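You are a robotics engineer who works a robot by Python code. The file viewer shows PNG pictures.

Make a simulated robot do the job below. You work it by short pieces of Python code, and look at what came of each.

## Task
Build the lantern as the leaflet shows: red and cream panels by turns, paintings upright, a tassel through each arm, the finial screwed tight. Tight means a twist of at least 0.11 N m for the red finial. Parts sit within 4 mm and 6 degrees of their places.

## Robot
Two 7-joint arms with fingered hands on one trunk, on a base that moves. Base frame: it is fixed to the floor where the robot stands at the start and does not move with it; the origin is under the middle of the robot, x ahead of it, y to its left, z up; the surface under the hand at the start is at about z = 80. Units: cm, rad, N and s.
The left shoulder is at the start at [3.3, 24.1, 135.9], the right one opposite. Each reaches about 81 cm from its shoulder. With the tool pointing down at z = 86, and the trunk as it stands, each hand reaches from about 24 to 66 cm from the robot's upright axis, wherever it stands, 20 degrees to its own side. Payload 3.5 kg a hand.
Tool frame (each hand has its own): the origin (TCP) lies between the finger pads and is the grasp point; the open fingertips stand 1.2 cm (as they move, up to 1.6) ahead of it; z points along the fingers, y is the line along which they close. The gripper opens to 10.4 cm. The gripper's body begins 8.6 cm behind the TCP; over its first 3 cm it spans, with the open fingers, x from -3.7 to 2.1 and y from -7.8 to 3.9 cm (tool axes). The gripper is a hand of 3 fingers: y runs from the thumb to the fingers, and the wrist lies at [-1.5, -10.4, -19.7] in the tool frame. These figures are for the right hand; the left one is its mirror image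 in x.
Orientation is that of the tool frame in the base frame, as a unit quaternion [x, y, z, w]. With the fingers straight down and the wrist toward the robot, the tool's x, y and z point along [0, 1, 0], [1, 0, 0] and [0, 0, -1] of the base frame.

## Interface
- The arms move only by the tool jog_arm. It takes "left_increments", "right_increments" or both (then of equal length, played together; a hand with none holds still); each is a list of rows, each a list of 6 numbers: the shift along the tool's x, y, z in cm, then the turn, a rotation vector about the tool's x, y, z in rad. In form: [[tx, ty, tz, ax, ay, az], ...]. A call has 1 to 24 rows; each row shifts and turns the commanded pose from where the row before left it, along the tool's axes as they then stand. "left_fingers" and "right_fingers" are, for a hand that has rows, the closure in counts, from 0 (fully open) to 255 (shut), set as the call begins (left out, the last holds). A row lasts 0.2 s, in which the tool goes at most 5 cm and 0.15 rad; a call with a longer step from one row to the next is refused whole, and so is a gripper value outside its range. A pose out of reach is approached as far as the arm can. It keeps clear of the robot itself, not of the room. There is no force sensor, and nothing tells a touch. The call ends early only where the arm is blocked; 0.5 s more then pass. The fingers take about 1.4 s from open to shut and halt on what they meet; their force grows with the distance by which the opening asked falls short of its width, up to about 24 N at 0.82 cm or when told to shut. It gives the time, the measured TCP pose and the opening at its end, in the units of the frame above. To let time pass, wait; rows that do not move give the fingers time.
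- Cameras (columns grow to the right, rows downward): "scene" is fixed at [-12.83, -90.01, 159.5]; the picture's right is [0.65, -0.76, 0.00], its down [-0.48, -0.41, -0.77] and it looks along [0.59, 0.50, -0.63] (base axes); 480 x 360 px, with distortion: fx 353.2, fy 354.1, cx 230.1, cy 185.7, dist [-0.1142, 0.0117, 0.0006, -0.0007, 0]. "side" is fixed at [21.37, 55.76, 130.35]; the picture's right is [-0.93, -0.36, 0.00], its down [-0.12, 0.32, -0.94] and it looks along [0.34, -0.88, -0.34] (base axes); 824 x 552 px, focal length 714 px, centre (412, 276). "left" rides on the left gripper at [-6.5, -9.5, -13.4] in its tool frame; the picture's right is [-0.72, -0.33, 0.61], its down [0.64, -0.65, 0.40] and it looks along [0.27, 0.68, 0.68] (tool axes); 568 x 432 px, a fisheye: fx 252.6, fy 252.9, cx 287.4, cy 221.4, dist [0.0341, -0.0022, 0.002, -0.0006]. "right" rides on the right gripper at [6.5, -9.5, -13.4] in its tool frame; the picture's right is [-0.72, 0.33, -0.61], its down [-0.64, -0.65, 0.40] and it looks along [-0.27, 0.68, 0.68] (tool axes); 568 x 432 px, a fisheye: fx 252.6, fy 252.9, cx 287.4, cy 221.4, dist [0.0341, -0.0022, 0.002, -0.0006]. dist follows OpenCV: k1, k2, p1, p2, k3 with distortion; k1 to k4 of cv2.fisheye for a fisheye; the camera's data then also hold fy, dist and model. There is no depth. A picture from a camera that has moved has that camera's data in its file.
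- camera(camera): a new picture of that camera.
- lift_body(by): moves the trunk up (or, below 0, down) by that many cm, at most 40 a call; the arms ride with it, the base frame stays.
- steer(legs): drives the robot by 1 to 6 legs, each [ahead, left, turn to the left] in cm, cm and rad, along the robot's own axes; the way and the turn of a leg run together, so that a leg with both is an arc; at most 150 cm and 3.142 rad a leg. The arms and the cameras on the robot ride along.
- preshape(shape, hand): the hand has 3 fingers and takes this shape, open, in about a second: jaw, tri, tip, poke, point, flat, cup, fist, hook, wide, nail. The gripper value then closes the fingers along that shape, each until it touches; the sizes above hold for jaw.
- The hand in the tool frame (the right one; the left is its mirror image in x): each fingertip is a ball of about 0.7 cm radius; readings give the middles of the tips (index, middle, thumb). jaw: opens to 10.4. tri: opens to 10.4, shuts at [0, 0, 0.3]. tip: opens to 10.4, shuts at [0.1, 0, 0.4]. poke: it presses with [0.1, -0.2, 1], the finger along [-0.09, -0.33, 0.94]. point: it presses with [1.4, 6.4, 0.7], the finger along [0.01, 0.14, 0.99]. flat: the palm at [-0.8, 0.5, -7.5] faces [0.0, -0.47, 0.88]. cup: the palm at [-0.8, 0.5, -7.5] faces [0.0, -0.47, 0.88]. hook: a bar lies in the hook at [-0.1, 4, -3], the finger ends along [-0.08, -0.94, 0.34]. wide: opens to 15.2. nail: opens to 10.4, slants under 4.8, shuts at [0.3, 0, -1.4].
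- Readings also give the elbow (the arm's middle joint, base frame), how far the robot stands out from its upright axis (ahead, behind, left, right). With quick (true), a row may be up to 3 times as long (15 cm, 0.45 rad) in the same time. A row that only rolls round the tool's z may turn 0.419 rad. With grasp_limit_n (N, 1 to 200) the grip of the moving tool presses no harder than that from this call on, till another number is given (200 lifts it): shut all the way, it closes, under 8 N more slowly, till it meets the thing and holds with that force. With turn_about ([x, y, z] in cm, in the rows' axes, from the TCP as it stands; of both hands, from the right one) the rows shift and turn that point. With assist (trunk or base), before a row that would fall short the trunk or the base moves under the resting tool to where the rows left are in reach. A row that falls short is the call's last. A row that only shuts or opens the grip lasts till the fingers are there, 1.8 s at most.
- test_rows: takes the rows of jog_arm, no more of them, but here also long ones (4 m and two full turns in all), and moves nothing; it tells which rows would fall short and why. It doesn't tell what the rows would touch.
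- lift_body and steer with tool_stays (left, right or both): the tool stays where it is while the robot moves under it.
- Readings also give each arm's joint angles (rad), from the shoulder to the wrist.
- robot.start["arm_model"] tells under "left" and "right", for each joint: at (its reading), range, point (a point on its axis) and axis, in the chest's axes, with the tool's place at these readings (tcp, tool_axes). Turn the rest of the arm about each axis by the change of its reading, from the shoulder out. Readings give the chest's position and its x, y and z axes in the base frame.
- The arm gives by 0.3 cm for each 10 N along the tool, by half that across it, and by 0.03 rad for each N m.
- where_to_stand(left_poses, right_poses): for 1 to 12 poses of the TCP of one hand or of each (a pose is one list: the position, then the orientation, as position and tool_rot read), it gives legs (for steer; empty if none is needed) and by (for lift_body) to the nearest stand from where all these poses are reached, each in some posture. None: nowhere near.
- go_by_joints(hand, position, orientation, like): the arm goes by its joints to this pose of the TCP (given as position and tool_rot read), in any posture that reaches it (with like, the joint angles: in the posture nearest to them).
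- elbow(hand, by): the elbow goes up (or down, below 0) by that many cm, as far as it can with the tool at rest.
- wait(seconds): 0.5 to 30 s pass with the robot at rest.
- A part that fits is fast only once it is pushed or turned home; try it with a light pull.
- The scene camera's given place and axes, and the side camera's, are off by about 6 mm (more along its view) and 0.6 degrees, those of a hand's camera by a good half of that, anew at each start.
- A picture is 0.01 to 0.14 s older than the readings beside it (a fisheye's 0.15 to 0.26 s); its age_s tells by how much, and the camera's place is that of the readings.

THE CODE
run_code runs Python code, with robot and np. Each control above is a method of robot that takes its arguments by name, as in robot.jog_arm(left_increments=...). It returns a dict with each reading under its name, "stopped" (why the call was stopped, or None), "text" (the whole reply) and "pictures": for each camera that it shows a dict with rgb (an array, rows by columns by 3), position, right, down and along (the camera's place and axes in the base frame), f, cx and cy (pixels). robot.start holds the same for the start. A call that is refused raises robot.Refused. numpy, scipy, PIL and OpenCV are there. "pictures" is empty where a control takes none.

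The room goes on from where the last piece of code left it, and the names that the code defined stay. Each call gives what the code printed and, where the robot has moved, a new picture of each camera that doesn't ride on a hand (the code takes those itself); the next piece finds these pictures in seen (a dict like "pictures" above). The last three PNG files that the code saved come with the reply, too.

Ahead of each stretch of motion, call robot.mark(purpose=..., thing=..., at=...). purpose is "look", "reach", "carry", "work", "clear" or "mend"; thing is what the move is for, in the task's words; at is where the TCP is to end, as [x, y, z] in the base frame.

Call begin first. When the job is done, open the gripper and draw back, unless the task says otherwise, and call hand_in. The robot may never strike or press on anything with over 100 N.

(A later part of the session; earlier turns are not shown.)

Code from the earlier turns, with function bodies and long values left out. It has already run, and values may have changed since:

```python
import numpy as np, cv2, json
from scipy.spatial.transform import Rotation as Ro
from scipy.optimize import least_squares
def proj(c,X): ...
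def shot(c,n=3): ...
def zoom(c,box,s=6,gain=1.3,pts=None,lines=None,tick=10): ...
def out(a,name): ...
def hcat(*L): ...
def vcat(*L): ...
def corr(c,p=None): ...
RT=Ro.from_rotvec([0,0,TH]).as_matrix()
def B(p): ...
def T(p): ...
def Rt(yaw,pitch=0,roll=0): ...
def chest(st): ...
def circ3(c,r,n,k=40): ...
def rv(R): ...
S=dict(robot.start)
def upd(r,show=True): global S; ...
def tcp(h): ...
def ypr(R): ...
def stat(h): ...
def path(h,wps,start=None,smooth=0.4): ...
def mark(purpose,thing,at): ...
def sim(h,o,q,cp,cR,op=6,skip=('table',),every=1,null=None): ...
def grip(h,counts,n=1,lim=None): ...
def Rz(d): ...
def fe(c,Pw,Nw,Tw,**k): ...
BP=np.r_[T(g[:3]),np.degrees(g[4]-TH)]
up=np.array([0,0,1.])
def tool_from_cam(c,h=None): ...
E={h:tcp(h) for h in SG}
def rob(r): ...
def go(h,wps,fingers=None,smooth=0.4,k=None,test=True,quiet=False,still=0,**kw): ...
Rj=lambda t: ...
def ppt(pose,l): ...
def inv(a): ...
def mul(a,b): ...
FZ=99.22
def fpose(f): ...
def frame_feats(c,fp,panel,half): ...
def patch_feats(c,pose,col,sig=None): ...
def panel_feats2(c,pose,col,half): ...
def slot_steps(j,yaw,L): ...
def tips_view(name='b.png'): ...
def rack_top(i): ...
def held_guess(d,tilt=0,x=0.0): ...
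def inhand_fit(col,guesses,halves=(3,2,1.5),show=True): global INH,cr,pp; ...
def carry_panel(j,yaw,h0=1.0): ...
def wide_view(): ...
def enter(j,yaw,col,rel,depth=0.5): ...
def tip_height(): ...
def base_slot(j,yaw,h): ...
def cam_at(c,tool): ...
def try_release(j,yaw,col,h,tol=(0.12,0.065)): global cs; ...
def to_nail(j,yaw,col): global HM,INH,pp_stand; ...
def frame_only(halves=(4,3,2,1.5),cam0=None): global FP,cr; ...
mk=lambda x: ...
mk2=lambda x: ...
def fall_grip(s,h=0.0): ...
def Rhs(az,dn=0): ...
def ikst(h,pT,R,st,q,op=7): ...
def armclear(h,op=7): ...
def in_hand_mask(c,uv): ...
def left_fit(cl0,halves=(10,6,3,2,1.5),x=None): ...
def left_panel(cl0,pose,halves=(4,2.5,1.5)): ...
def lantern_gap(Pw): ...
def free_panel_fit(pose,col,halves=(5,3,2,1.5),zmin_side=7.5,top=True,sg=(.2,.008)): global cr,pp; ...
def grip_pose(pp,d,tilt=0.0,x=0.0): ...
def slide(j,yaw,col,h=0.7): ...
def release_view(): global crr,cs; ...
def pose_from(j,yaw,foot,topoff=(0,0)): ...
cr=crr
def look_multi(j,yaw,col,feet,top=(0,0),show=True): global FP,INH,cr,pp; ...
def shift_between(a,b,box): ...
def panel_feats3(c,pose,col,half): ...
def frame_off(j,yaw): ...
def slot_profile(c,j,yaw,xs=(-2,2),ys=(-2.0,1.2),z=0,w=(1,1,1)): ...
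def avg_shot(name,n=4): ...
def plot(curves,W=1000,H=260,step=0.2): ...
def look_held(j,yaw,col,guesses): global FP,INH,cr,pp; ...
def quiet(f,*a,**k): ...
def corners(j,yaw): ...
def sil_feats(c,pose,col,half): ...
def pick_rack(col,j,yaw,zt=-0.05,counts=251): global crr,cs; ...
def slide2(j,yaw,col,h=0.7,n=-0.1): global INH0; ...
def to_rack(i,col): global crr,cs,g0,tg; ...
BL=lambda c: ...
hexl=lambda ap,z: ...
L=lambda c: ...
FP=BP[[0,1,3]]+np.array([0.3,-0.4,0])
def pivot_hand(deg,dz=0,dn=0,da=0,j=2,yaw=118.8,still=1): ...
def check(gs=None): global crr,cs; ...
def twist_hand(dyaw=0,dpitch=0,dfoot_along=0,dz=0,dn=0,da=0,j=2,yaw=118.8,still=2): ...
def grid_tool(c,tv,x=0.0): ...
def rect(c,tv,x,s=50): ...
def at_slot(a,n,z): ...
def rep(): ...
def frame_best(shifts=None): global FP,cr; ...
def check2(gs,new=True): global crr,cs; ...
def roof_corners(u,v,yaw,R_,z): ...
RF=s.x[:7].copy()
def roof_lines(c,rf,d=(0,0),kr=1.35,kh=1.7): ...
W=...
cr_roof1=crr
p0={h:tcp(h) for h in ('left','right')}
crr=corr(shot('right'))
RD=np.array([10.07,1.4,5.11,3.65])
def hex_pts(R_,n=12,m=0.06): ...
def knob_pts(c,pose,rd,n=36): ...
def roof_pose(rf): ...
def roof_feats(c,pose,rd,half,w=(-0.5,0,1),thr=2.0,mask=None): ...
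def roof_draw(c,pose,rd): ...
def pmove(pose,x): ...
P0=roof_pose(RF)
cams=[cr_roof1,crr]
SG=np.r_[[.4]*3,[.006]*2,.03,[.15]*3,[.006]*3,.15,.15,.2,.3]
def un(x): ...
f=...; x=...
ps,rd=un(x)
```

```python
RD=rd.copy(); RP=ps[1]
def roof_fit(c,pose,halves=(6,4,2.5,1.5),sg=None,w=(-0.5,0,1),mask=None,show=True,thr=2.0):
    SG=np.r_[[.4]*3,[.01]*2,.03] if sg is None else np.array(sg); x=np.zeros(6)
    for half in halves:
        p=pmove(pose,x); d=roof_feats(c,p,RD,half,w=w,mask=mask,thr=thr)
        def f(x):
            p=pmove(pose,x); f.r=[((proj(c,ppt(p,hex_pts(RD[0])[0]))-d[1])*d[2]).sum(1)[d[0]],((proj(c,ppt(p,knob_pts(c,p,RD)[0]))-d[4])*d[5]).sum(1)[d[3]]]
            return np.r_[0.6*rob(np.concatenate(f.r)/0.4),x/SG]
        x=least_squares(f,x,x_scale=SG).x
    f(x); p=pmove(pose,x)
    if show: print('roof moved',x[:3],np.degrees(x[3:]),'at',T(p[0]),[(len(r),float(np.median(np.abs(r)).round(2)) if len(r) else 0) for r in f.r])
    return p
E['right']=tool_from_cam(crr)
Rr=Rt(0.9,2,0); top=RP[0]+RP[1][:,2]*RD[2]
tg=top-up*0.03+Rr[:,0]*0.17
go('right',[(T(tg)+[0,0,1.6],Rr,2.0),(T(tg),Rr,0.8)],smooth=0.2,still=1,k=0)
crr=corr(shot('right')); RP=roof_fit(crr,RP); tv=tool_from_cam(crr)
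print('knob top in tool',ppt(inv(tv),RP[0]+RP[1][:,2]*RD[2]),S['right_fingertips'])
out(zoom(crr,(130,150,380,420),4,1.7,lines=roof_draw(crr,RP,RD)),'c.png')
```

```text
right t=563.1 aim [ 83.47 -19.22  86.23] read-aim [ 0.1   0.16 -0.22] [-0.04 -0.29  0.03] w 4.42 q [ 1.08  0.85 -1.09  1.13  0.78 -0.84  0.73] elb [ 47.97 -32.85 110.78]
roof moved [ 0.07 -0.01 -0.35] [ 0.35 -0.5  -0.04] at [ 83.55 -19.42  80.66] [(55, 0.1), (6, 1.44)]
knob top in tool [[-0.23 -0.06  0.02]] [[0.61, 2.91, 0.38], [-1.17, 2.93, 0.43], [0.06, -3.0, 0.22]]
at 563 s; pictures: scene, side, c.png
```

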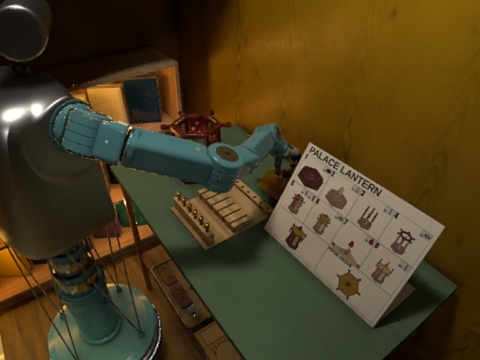

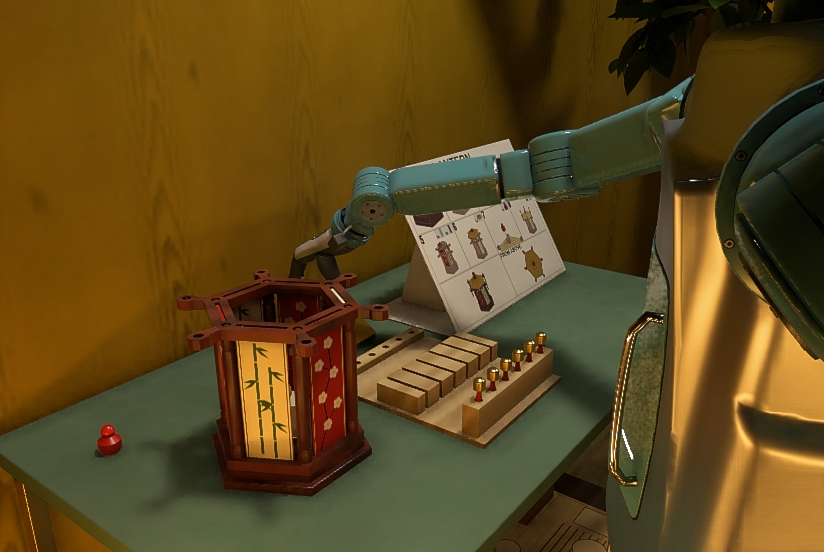

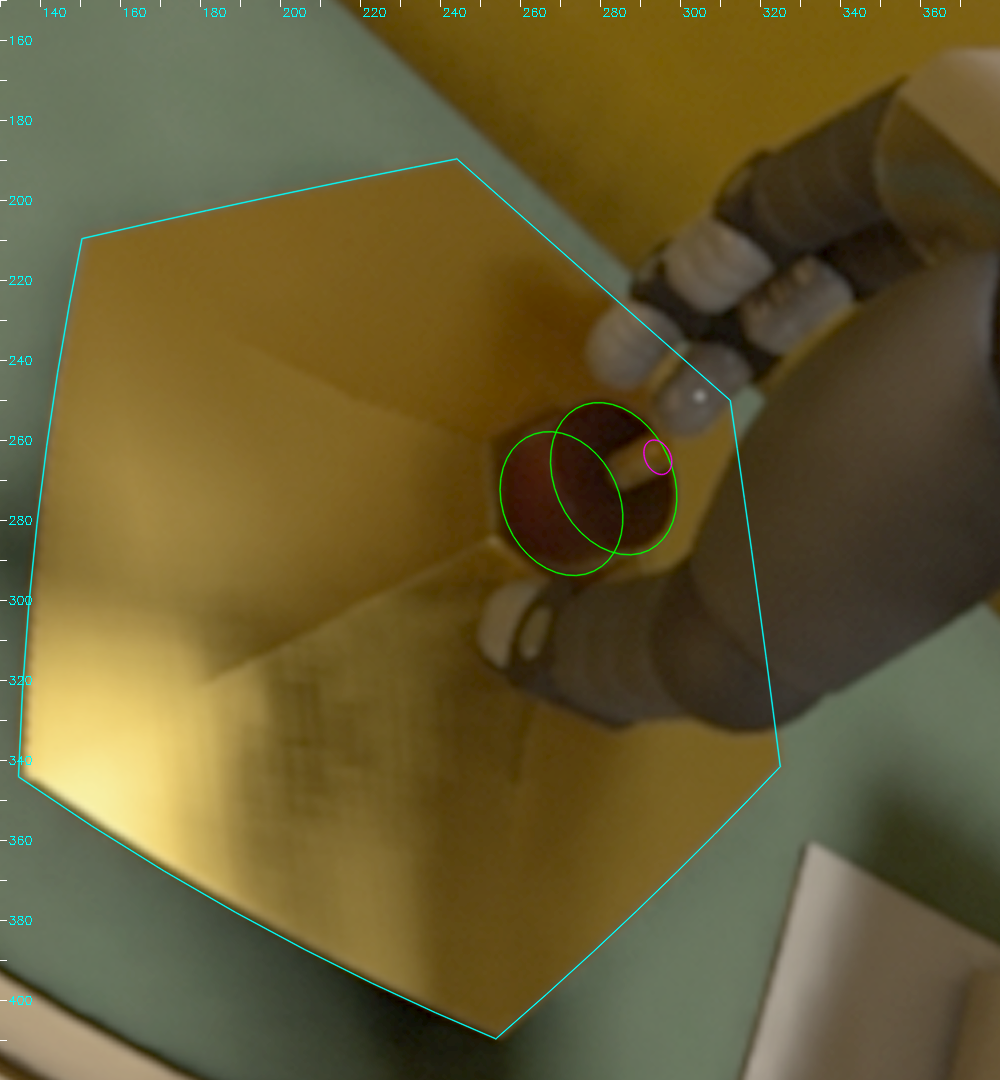

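```python
grip('right',210,n=2)
mark('carry','roof',[63.4,7.2,104.8])
E['right']=tv
go('right',[(T(tv[0])+[0,0,1.5],tv[1],0.6)],smooth=0.2,still=1,k=0)
crr=corr(shot('right')); tv2=tool_from_cam(crr)
RP=roof_fit(crr,mul(tv2,mul(inv(tv),RP)),sg=[.4,.4,.6,.04,.04,.04]); RIN=mul(inv(tv2),RP)
print('knob top in tool',ppt(inv(tv2),RP[0]+RP[1][:,2]*RD[2]),'tilt',np.degrees(T(RP[1][:,2])[:2]),S['right_fingertips'],S['right_gripper_width'])
out(zoom(crr,(130,150,380,420),4,1.7,lines=roof_draw(crr,RP,RD)),'c.png')
```

```text
right t=564.4 width 2.41 [[0.63, 1.79, 0.36], [-1.13, 1.74, 0.27], [-0.06, -1.72, 0.24]]
right t=565.8 aim [ 83.55 -19.21  87.44] read-aim [0.06 0.   0.1 ] [-0.09  0.25 -0.06] w 2.25 q [ 1.1   0.87 -1.08  1.16  0.79 -0.88  0.73] elb [ 47.68 -33.3  111.19]
roof moved [-0.04 -0.13  0.16] [ 0.42 -0.37  0.27] at [ 83.57 -19.47  82.51] [(50, 0.12), (1, 1.73)]
knob top in tool [[-0.4  -0.13 -0.14]] tilt [-0.81 -0.55] [[0.57, 1.66, 0.38], [-1.13, 1.74, 0.27], [0.04, -1.82, 0.32]] 2.25
at 566 s; pictures: scene, side, c.png
```

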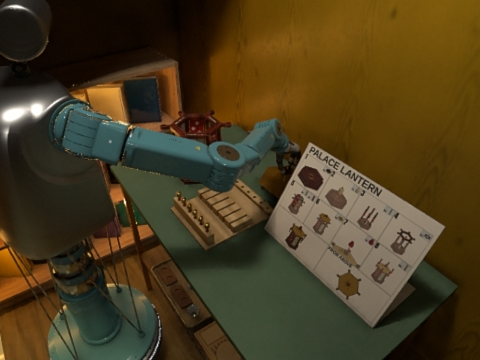

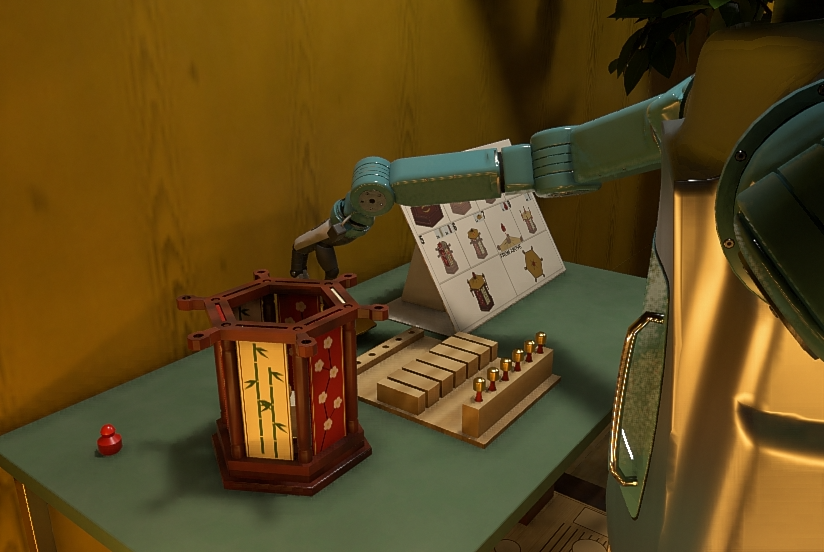

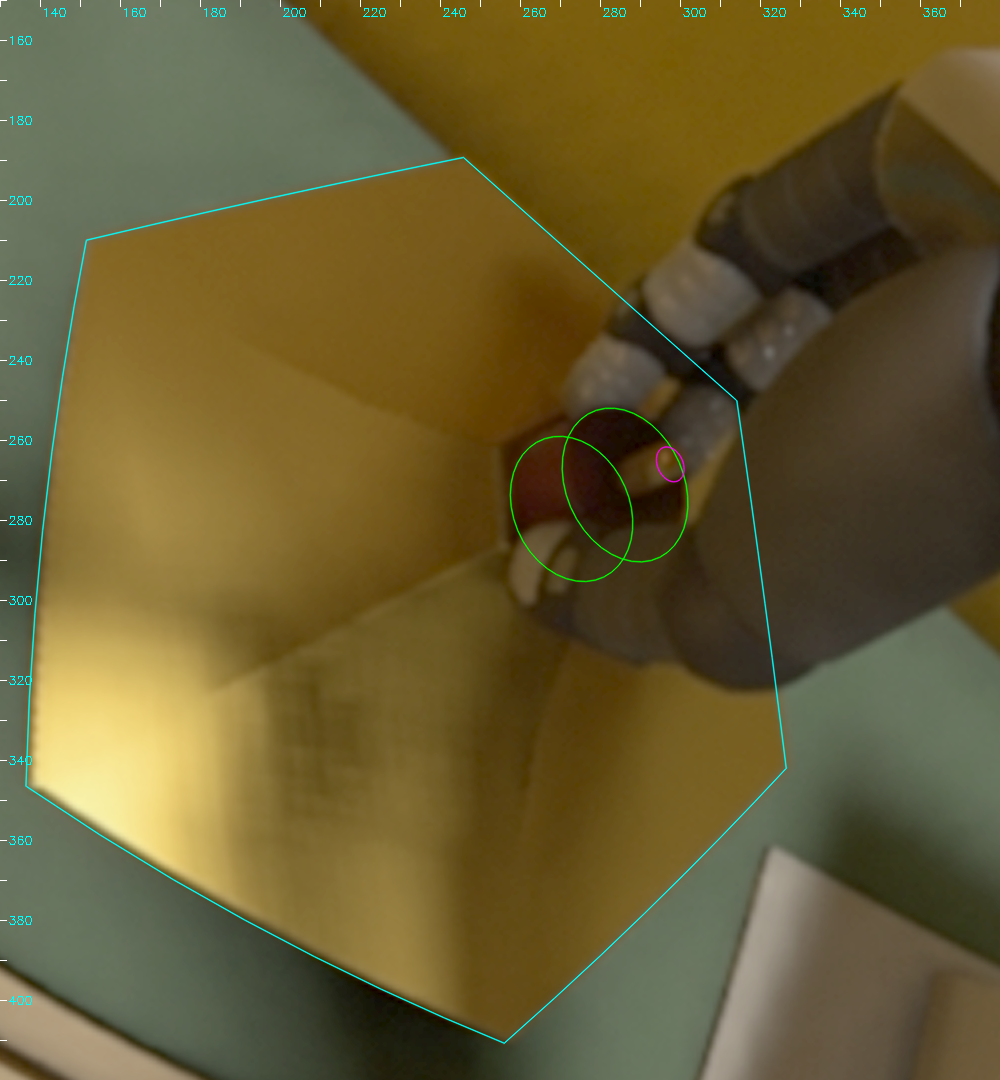

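```python
def roof_goal(dz,off=(0,0),dyaw=0): return (B([FP[0]+off[0],FP[1]+off[1],FZ+dz]),RT@Rz(FP[2]+dyaw))
FP=BP[[0,1,3]]+np.array([0.04,-0.05,0.0])
g=mul(roof_goal(3.2),inv(RIN)); print(T(g[0]),ypr(g[1]))
E['right']=tv2
W=[(np.array([82.7,-17.6,97]),tv2[1],2.6),(np.array([79.5,-13.7,107.6]),g[1],3.2),(T(g[0]),g[1],3.2)]
st,o=path('right',W,start=tv2); cp,cR=chest(S); q=sim('right',o,np.array(S['right_joint angles']),cp,cR,op=3,every=3,skip=('table','roof'))
go('right',W,still=2,k=0)
crr=corr(shot('right')); cs=corr(shot('side')); cl=corr(shot('left',6))
out(hcat(zoom(crr,(60,120,400,432),2,1.6),zoom(cl,(380,80,568,300),4,1.6)),'c.png')
```

```text
[ 63.6    7.59 107.53] [-1.36  1.59 -0.53]
0 [ 83.56 -19.01  88.31] e0.01 [ 1.1   0.88 -1.08  1.18  0.79 -0.9   0.73] elb z 111.7 leaf (6.9, 1)
3 [ 82.87 -17.89  95.09] e0.00 [ 1.2   0.93 -1.05  1.33  0.82 -1.07  0.75] elb z 114.1 wall (8.4, 5)
6 [ 80.79 -15.27 103.33] e0.00 [ 1.34  0.93 -1.02  1.48  0.85 -1.33  0.81] elb z 116.8 wall (10.5, 5)
9 [ 76.7   -9.95 107.59] e0.00 [ 1.42  0.87 -1.03  1.64  0.83 -1.56  0.96] elb z 118.0 arms (12.0, 12)
12 [ 71.07  -2.41 107.56] e0.00 [ 1.43  0.73 -1.07  1.8   0.78 -1.74  1.19] elb z 117.4 lantern (7.4, 12)
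15 [ 65.45   5.11 107.54] e0.00 [ 1.46  0.52 -1.12  1.86  0.74 -1.91  1.38] elb z 117.1 lantern (7.2, 12)
17 [ 63.6    7.59 107.53] e0.01 [ 1.46  0.44 -1.14  1.85  0.73 -1.96  1.43] elb z 117.1 lantern (7.2, 12)
right t=569.9 aim [ 63.6    7.59 107.53] read-aim [0.03 0.16 0.16] [ 0.15  0.3  -0.09] w 2.23 q [ 1.61  0.48 -1.31  1.84  0.87 -1.85  1.53] elb [ 53.12 -20.59 120.64]
at 570 s; pictures: scene, side, c.png
```

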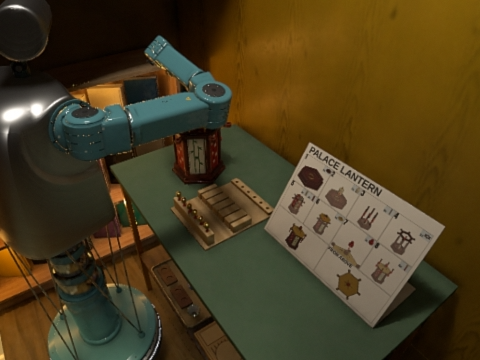

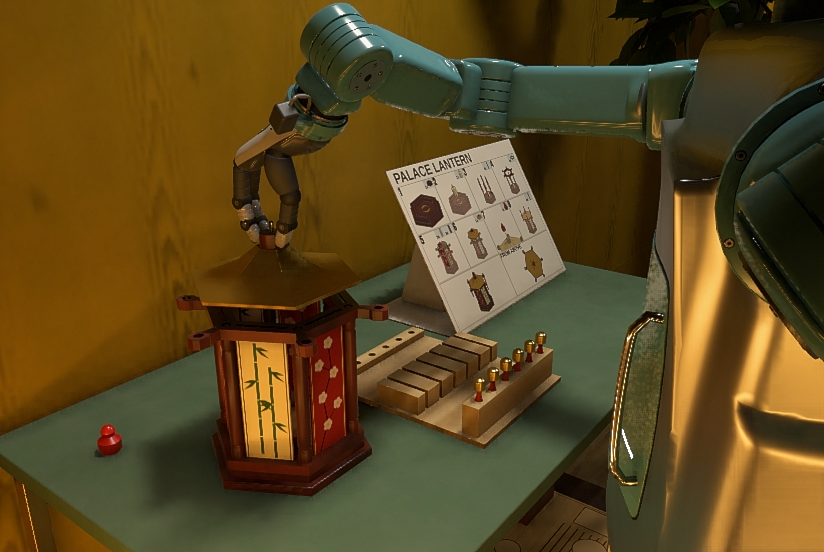

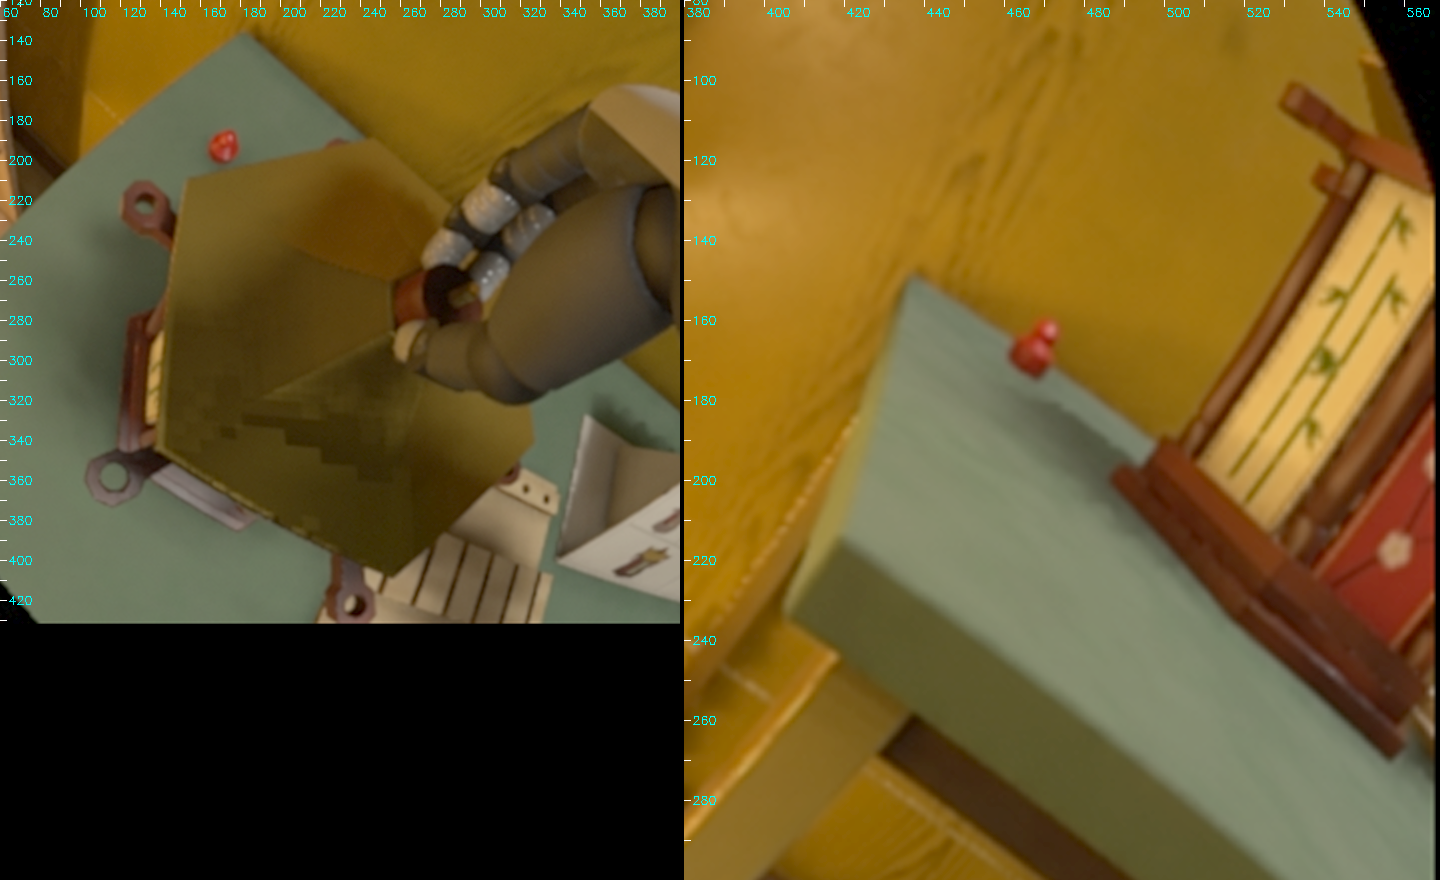

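```python
cs=corr(shot('side',8)); tv=tool_from_cam(crr)
RP=roof_fit(crr,mul(tv,RIN),sg=[.2,.2,.2,.02,.02,.02]); RIN=mul(inv(tv),RP); print(T(RP[0]),np.degrees(T(RP[1][:,2])[:2]))
def arm_lines(c): return [(proj(c,circ3(ppt(fpose(FP),np.array([11.45*np.cos(k*np.pi/3),11.45*np.sin(k*np.pi/3),0]))[0],0.5,up)),(255,0,255)) for k in range(6)]
out(zoom(crr,(85,170,345,432),4,1.6,lines=roof_draw(crr,RP,RD)+arm_lines(crr)),'c.png')
out(vcat(zoom(cs,(170,215,400,365),6,1.8),zoom(cs,(170,215,400,365),6,1.8,lines=roof_draw(cs,RP,RD)+arm_lines(cs))),'d.png')
```

```text
roof moved [ 0.1   0.12 -0.05] [-1.57  0.47 -0.16] at [ 63.63   7.51 102.51] [(44, 0.21), (7, 0.8)]
[ 63.63   7.51 102.51] [0.66 1.51]
at 570 s; pictures: c.png, d.png
```

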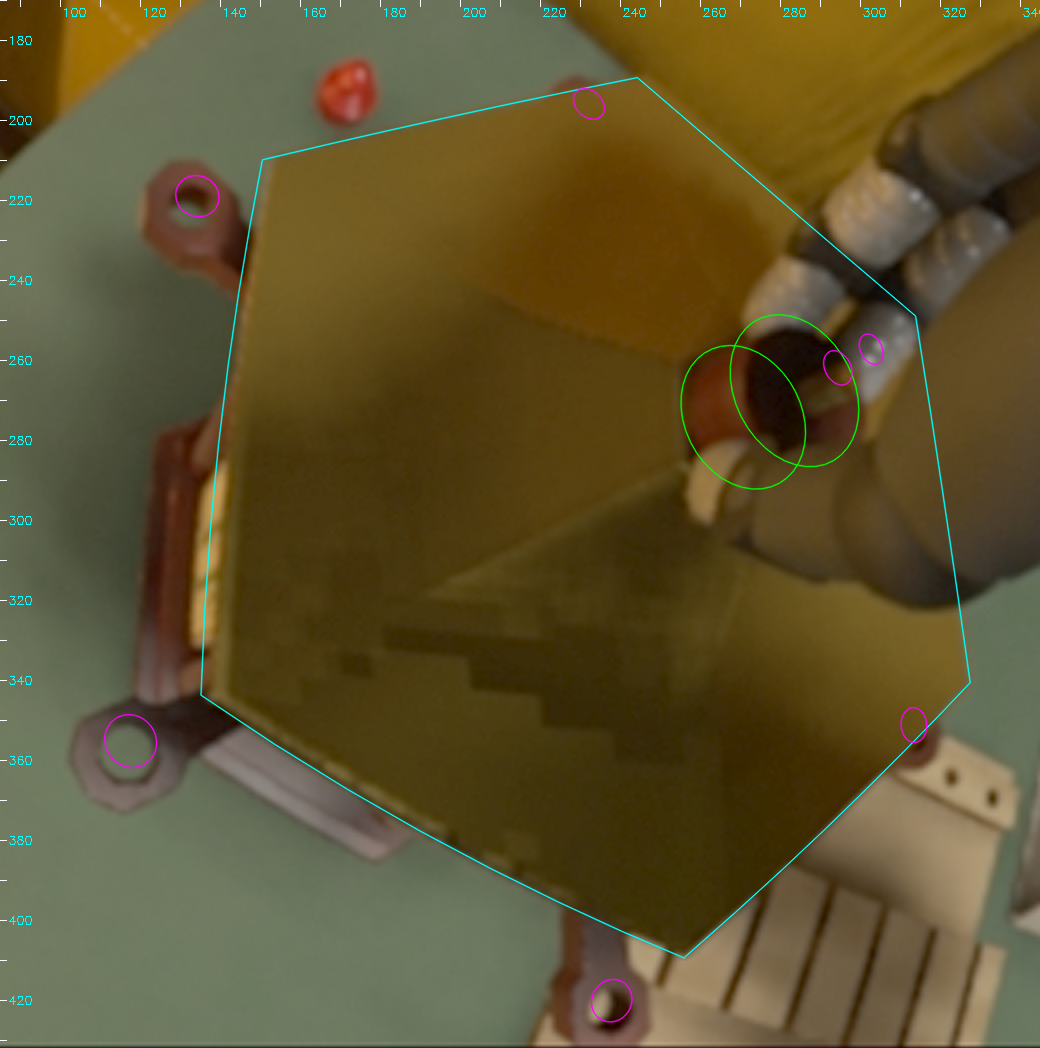

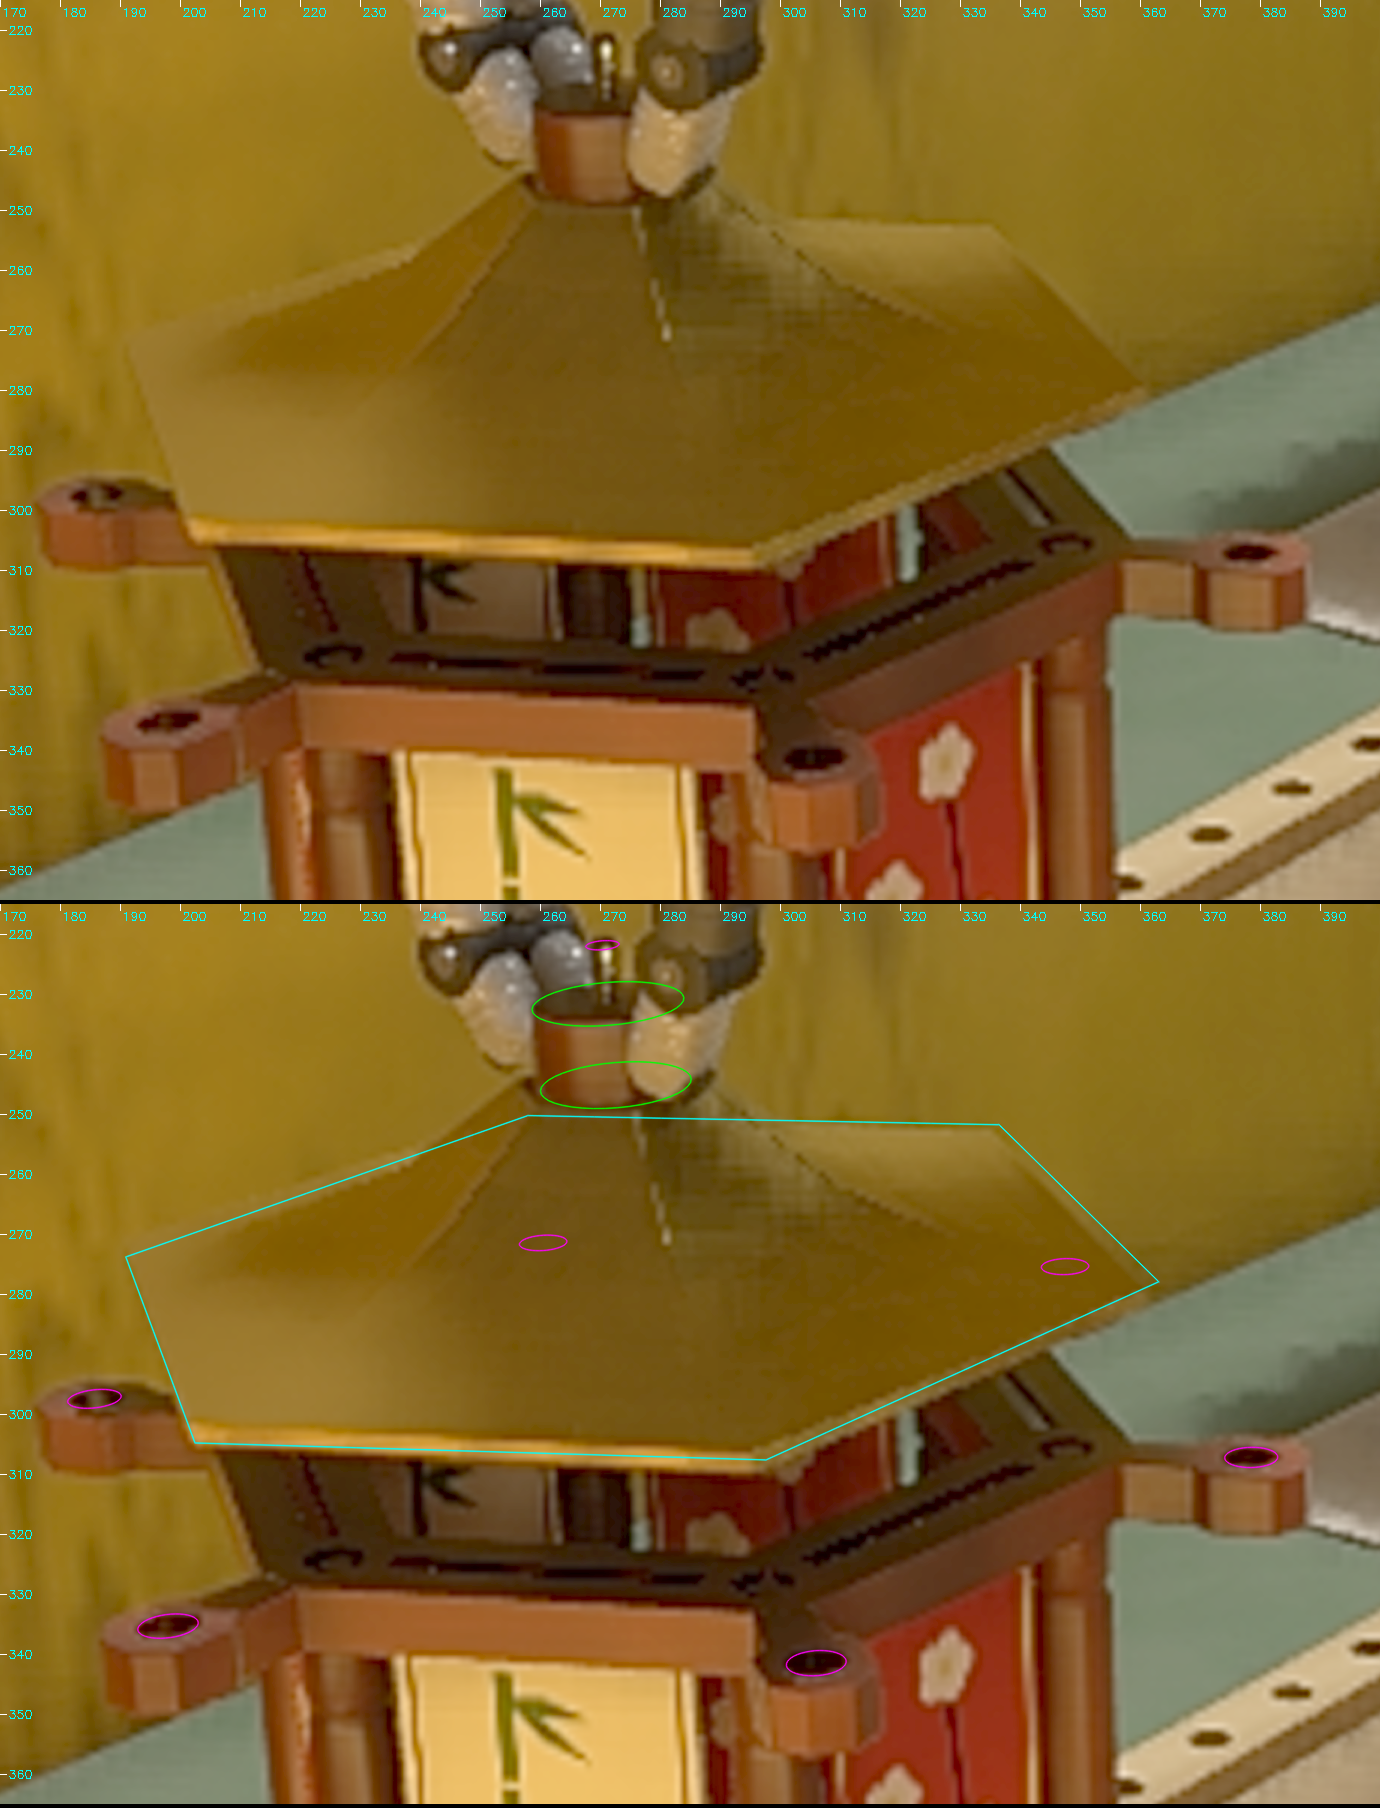

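```python
TE=0.38
def under_roof(c,Pw,pose,m=0.25):
    o=ppt(inv(pose),c['position'])[0]; P_=ppt(inv(pose),Pw); d=P_-o; bad=np.zeros(len(P_),bool); an=np.radians(30+60*np.arange(6)); Nn=np.c_[np.cos(an),np.sin(an)]
    for z,ap in ((0,RD[0]*.866),(-TE,RD[0]*.866),(1,5.6),(2,3.6),(3,2.2),(3.65,1.5),(4.4,1.4),(5.2,1.4)):
        t=(z-o[2])/d[:,2]; q=o[:2]+t[:,None]*d[:,:2]; bad|=((q@Nn.T).max(1)<ap+m)&(t>0)&(t<0.995)
    return bad
HP,HN,HT=hex_pts(1.0,n=14,m=0.05)
def roof_edges(c,pose,R_,te,half):
    """rows: model point (unit hexagon), level (0 top, 1 bottom), edge, normal"""
    p,R=pose; o=ppt(inv(pose),c['position'])[0]; face=((o-HP*R_)*HN).sum(1)>0; rows=[]
    for lev in (0,1):
        P_=HP*R_+[0,0,-te*lev]; Pw=P_@R.T+p
        if c['name'] in('left','right'):
            e,n,b=fe(c,Pw,HN@R.T,HT@R.T,half=half,w=(0.2,0.5,0.6),pol=0); ok=(b>2.0)&(face==bool(lev))&~in_hand_mask(c,e)&(e[:,1]<428)
        else:
            Nw=HN@R.T if lev==0 else np.tile(-R[:,2],(len(HN),1))
            e,n,b=fe(c,Pw,Nw,HT@R.T,half=min(half,2.0),w=(0.4,0.5,0.1),pol=(-1 if lev else 0))
            fc=((o-HP*R_)*HN).sum(1)/np.linalg.norm(o)
            ok=(b>(5 if lev else 2.0))&((fc>0.2) if lev else (fc<0))
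            if lev==0:
                e2,n2,b2=fe(c,Pw,np.tile(-R[:,2],(len(HN),1)),HT@R.T,half=min(half,2.0),w=(0.4,0.5,0.1),pol=1); k=(fc>0.6)&(b2>6); e[k],n[k]=e2[k],n2[k]; ok|=k
                ok&=~(under_roof(c,Pw+0.02*R[:,2],pose,m=0.0)&(fc<0)&(np.abs(np.cross(HP[:,:2]*R_,o[:2]/np.linalg.norm(o[:2])))<5))
        rows.append((HP[ok],np.full(ok.sum(),lev),e[ok],n[ok]))
    return [np.concatenate(a) for a in zip(*rows)]
def roof_look(halves=(3,2,1.5,1.2),free=False,new=False,pics=True,h='right',hand=True):
    global RP,FP,cr,RIN,TE,crr,cs
    if new: crr=corr(shot(h,4)); cs=corr(shot('side',6))
    tv=tool_from_cam(crr); P0=mul(tv,RIN) if hand else RP; x=np.zeros(17); SG=np.r_[[.3]*3,[.008]*3,[.3]*3,[.03]*3,.3,.3,1.0,(.1 if free else 1e-3),(.1 if free else 1e-3)]
    def un(x):
        c=corr(crr,x[:6]); base=mul(tool_from_cam(c),RIN) if hand else P0
        return c,pmove(base,x[6:12]),FP+x[12:15],RD[0]+x[15],TE+x[16]
    for half in halves:
        c,rp,fp,R_,te=un(x); FD_=[];RE=[]
        for cc in (c,cs):
            d=frame_feats(cc,fpose(fp),None,half); ok=~under_roof(cc,ppt(fpose(fp),d[0]),rp); FD_.append([a[ok] for a in d]); RE.append(roof_edges(cc,rp,R_,te,half))
        def f(x):
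            c,rp,fp,R_,te=un(x); f.r=[((proj(cc,ppt(fpose(fp),d[0]))-d[1])*d[2]).sum(1) if len(d[0]) else np.zeros(0) for cc,d in zip((c,cs),FD_)]
            f.r+=[((proj(cc,ppt(rp,d[0]*R_-te*d[1][:,None]*[0,0,1]))-d[2])*d[3]).sum(1) for cc,d in zip((c,cs),RE)]
            return np.r_[0.6*rob(np.concatenate(f.r)/0.4),x/SG]
        s=least_squares(f,x,x_scale=SG); x=s.x
    f(x); cr,RP,FP,RD[0],TE=un(x); tv=tool_from_cam(cr)
    if hand: RIN=mul(inv(tv),RP); E[h]=tv
    rel=mul(inv(fpose(FP)),RP); ang=np.degrees(rv(rel[1])); ang[2]=(ang[2]+30)%60-30
    print('n/res',[(len(r),float(np.median(np.abs(r)).round(2)) if len(r) else 0) for r in f.r],'cam',x[:3],np.degrees(x[3:6]),'R,te',round(RD[0],2),round(TE,2))
    print('frame off',FP-BP[[0,1,3]],'| roof vs frame (u,v,z)',T(RP[0])-[FP[0],FP[1],FZ],'tilt',np.degrees(T(RP[1][:,2])[:2]),'yaw %.2f'%ang[2],'| in hand moved',x[6:9],np.degrees(x[9:12]))
    if pics:
        lo=lambda c:[(proj(c,ppt(RP,np.vstack([hex_pts(RD[0],6,0)[0]])-[0,0,TE])),(255,255,0))]
        out(hcat(zoom(cr,(85,170,345,432),3,1.6,lines=roof_draw(cr,RP,RD)+arm_lines(cr),pts=np.vstack([RE[0][2],FD_[0][1]])),zoom(cs,(170,225,400,365),5,1.8,lines=roof_draw(cs,RP,RD)+arm_lines(cs)+lo(cs),pts=RE[1][2])),'c.png')
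roof_look(free=True)
```

```text
n/res [(0, 0), (44, 0.16), (57, 0.18), (71, 0.13)] cam [-0.09 -0.26  0.13] [-0.06  0.03 -0.  ] R,te 10.07 0.36
frame off [ 0.05 -0.07 -0.06] | roof vs frame (u,v,z) [0.38 0.37 3.35] tilt [-0.18  0.18] yaw 0.07 | in hand moved [ 0.01 -0.14  0.09] [ 1.37 -0.87  0.04]
at 570 s; pictures: c.png
```

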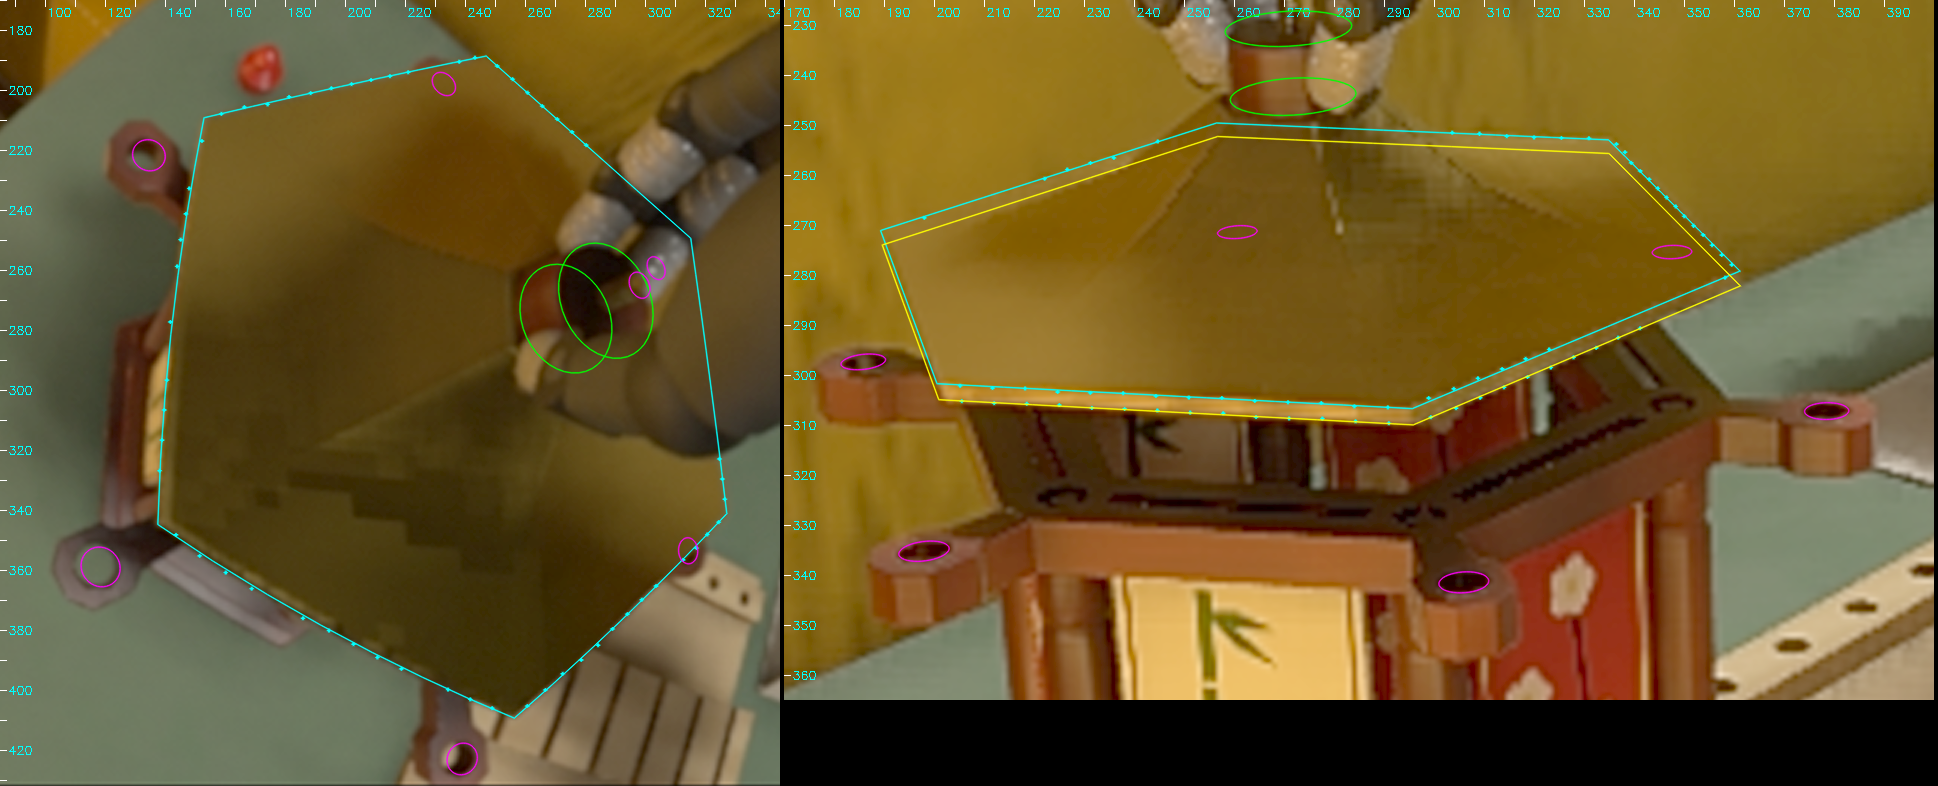

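```python
def ring_pts(ap=1.03,ph=0.0):
    P_=[];N_=[];K=[]
    for k in range(6):
        a0=k*np.pi/3; c0=11.45*np.array([np.cos(a0),np.sin(a0),0])
        for j in (-2,-1,0,1,2):
            a=a0+j*np.pi/4+ph; n=np.array([np.cos(a),np.sin(a),0]); t=np.array([-n[1],n[0],0])
            for s_ in (-0.22,0,0.22): P_.append(c0+ap*n+s_*t); N_.append(n); K.append(k)
    return np.array(P_),np.array(N_),np.array(K)
def oct_lines(c,ap=1.03,hole=0.5):
    L=[]
    for k in range(6):
        a0=k*np.pi/3; c0=11.45*np.array([np.cos(a0),np.sin(a0),0]); a=a0+np.pi/8+np.arange(9)*np.pi/4
        for z,col in ((0,(0,255,255)),(-1.2,(255,0,255))):
            for r_ in (ap,hole): L.append((proj(c,ppt(fpose(FP),c0+np.c_[np.cos(a),np.sin(a),0*a]*r_/np.cos(np.pi/8)+[0,0,z])),col))
    return L
out(vcat(hcat(*[zoom(cr,b,14,1.6) for b in ((112,203,152,243),(98,338,138,378),(215,395,255,435))]),hcat(*[zoom(cr,b,14,1.6,lines=oct_lines(cr)) for b in ((112,203,152,243),(98,338,138,378),(215,395,255,435))])),'c.png')
```

```text
at 570 s; pictures: c.png
```

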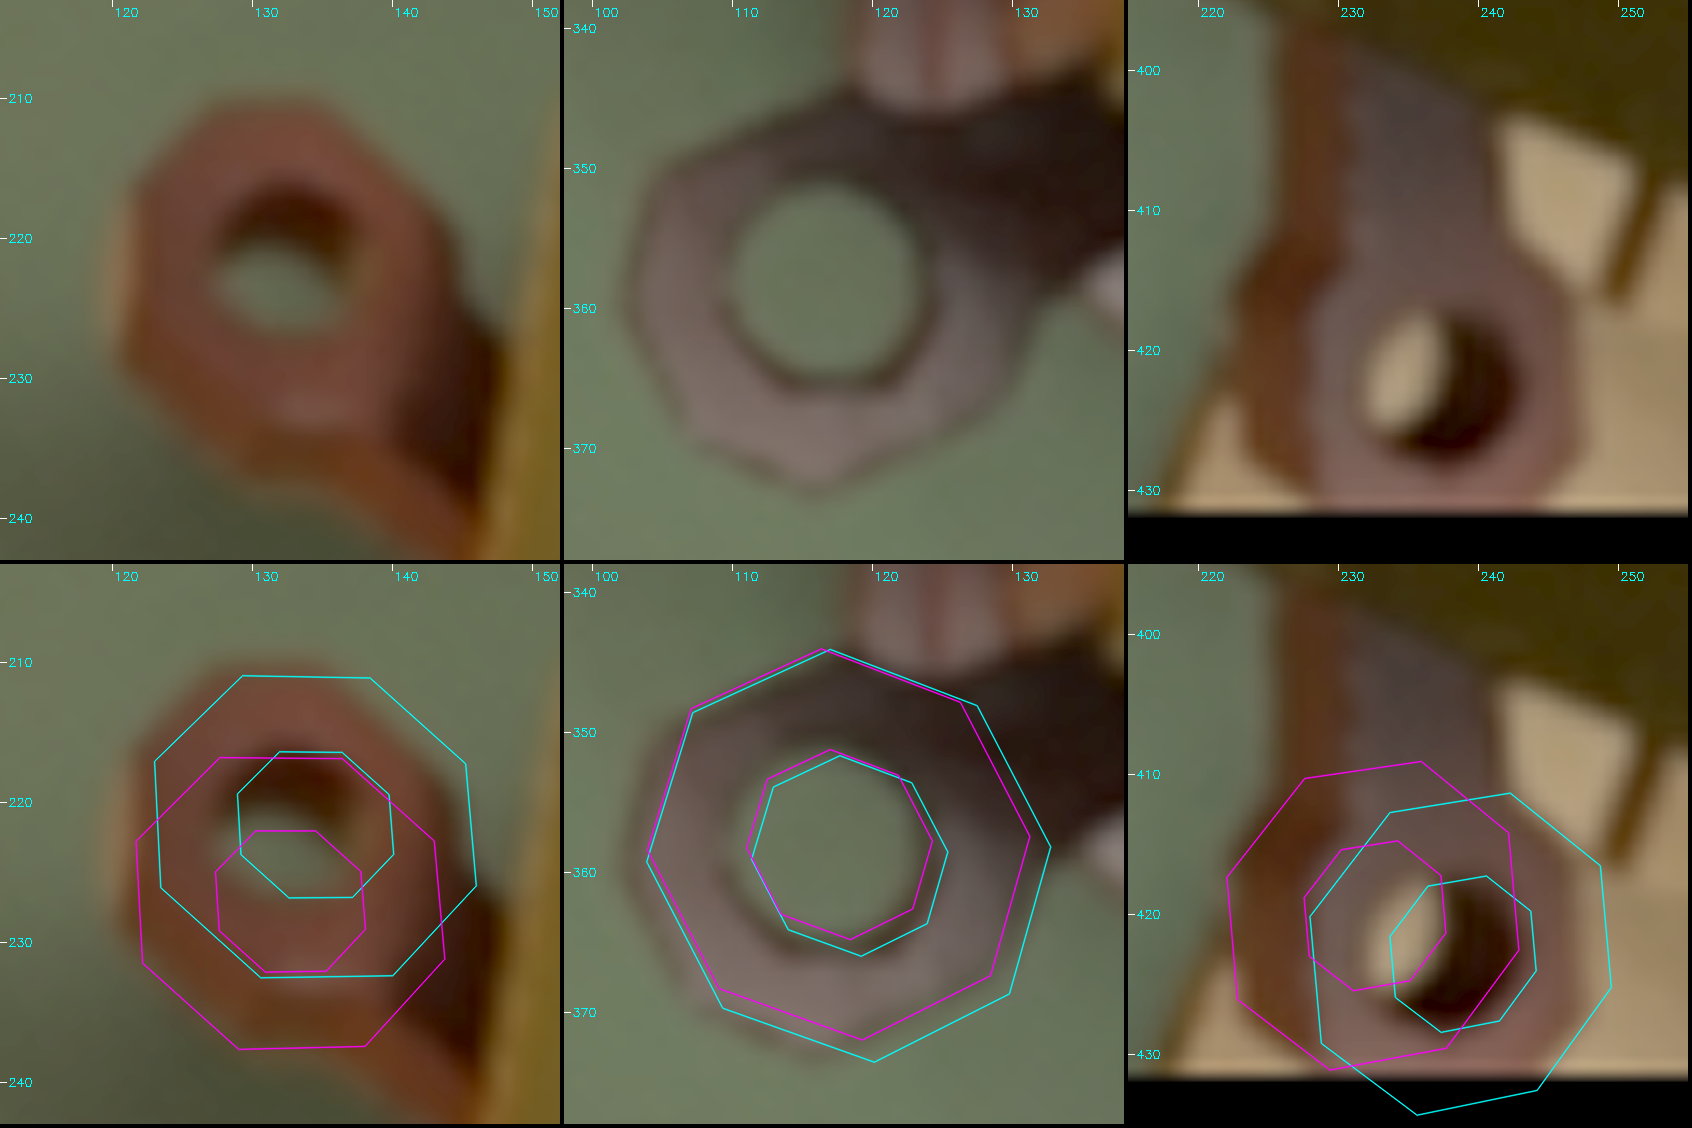

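```python
def ring_feats(c,fp,half,rp=None,ks=range(6)):
    p,R=fp; o=ppt(inv(fp),c['position'])[0]; rows=[]
    for k in ks:
        a0=k*np.pi/3; c0=11.45*np.array([np.cos(a0),np.sin(a0),0])
        a=a0+np.radians(np.linspace(-115,115,16)); N_=np.c_[np.cos(a),np.sin(a),0*a]; P_=c0+1.04*N_; P_[:,2]=np.where(((o-P_)*N_).sum(1)>0,-1.2,0)
        a=np.arange(14)*2*np.pi/14; N2=-np.c_[np.cos(a),np.sin(a),0*a]; P2=c0-0.5*N2; far=((o-P2)*N2).sum(1)>0; P2[:,2]=np.where(far,-1.2,0)
        d=P2-o; z2=np.where(far,0,-1.2); q=o+d*((z2-o[2])/d[:,2])[:,None]; see=np.linalg.norm(q[:,:2]-c0[:2],axis=1)<0.47
        P_=np.vstack([P_,P2[see]]); N_=np.vstack([N_,N2[see]]); Pw=P_@R.T+p
        e,n,b=fe(c,Pw,N_@R.T,np.cross([0,0,1],N_)@R.T,half=half,w=(-0.2,1,0.1)); ok=(b>3)&~in_hand_mask(c,e)&(e[:,1]<429)
        if rp is not None: ok&=~under_roof(c,Pw,rp,m=0.4)
        rows.append((P_[ok],e[ok],n[ok]))
    return [np.vstack(a) for a in zip(*rows)]
frame_feats0=frame_feats
def frame_feats(c,fp,panel,half): return ring_feats(c,fp,half) if c['name'] in('left','right') else frame_feats0(c,fp,panel,half)
roof_look(free=True); roof_look(free=True,halves=(1.5,1.2))
```

```text
n/res [(71, 0.45), (44, 0.14), (59, 0.18), (71, 0.13)] cam [-0.09 -0.27  0.32] [-0.2   0.19 -0.08] R,te 10.05 0.35
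frame off [ 0.06 -0.06 -0.03] | roof vs frame (u,v,z) [0.48 0.23 3.29] tilt [-0.22  0.28] yaw 0.03 | in hand moved [-0.02  0.    0.03] [ 0.1  -0.05  0.1 ]
n/res [(61, 0.35), (44, 0.14), (59, 0.15), (74, 0.14)] cam [-0.11 -0.27  0.29] [-0.21  0.15 -0.13] R,te 10.04 0.36
frame off [ 0.06 -0.05 -0.  ] | roof vs frame (u,v,z) [0.42 0.27 3.31] tilt [-0.17  0.33] yaw 0.00 | in hand moved [-0.01  0.02  0.02] [-0.04  0.   -0.05]
at 570 s; pictures: c.png
```

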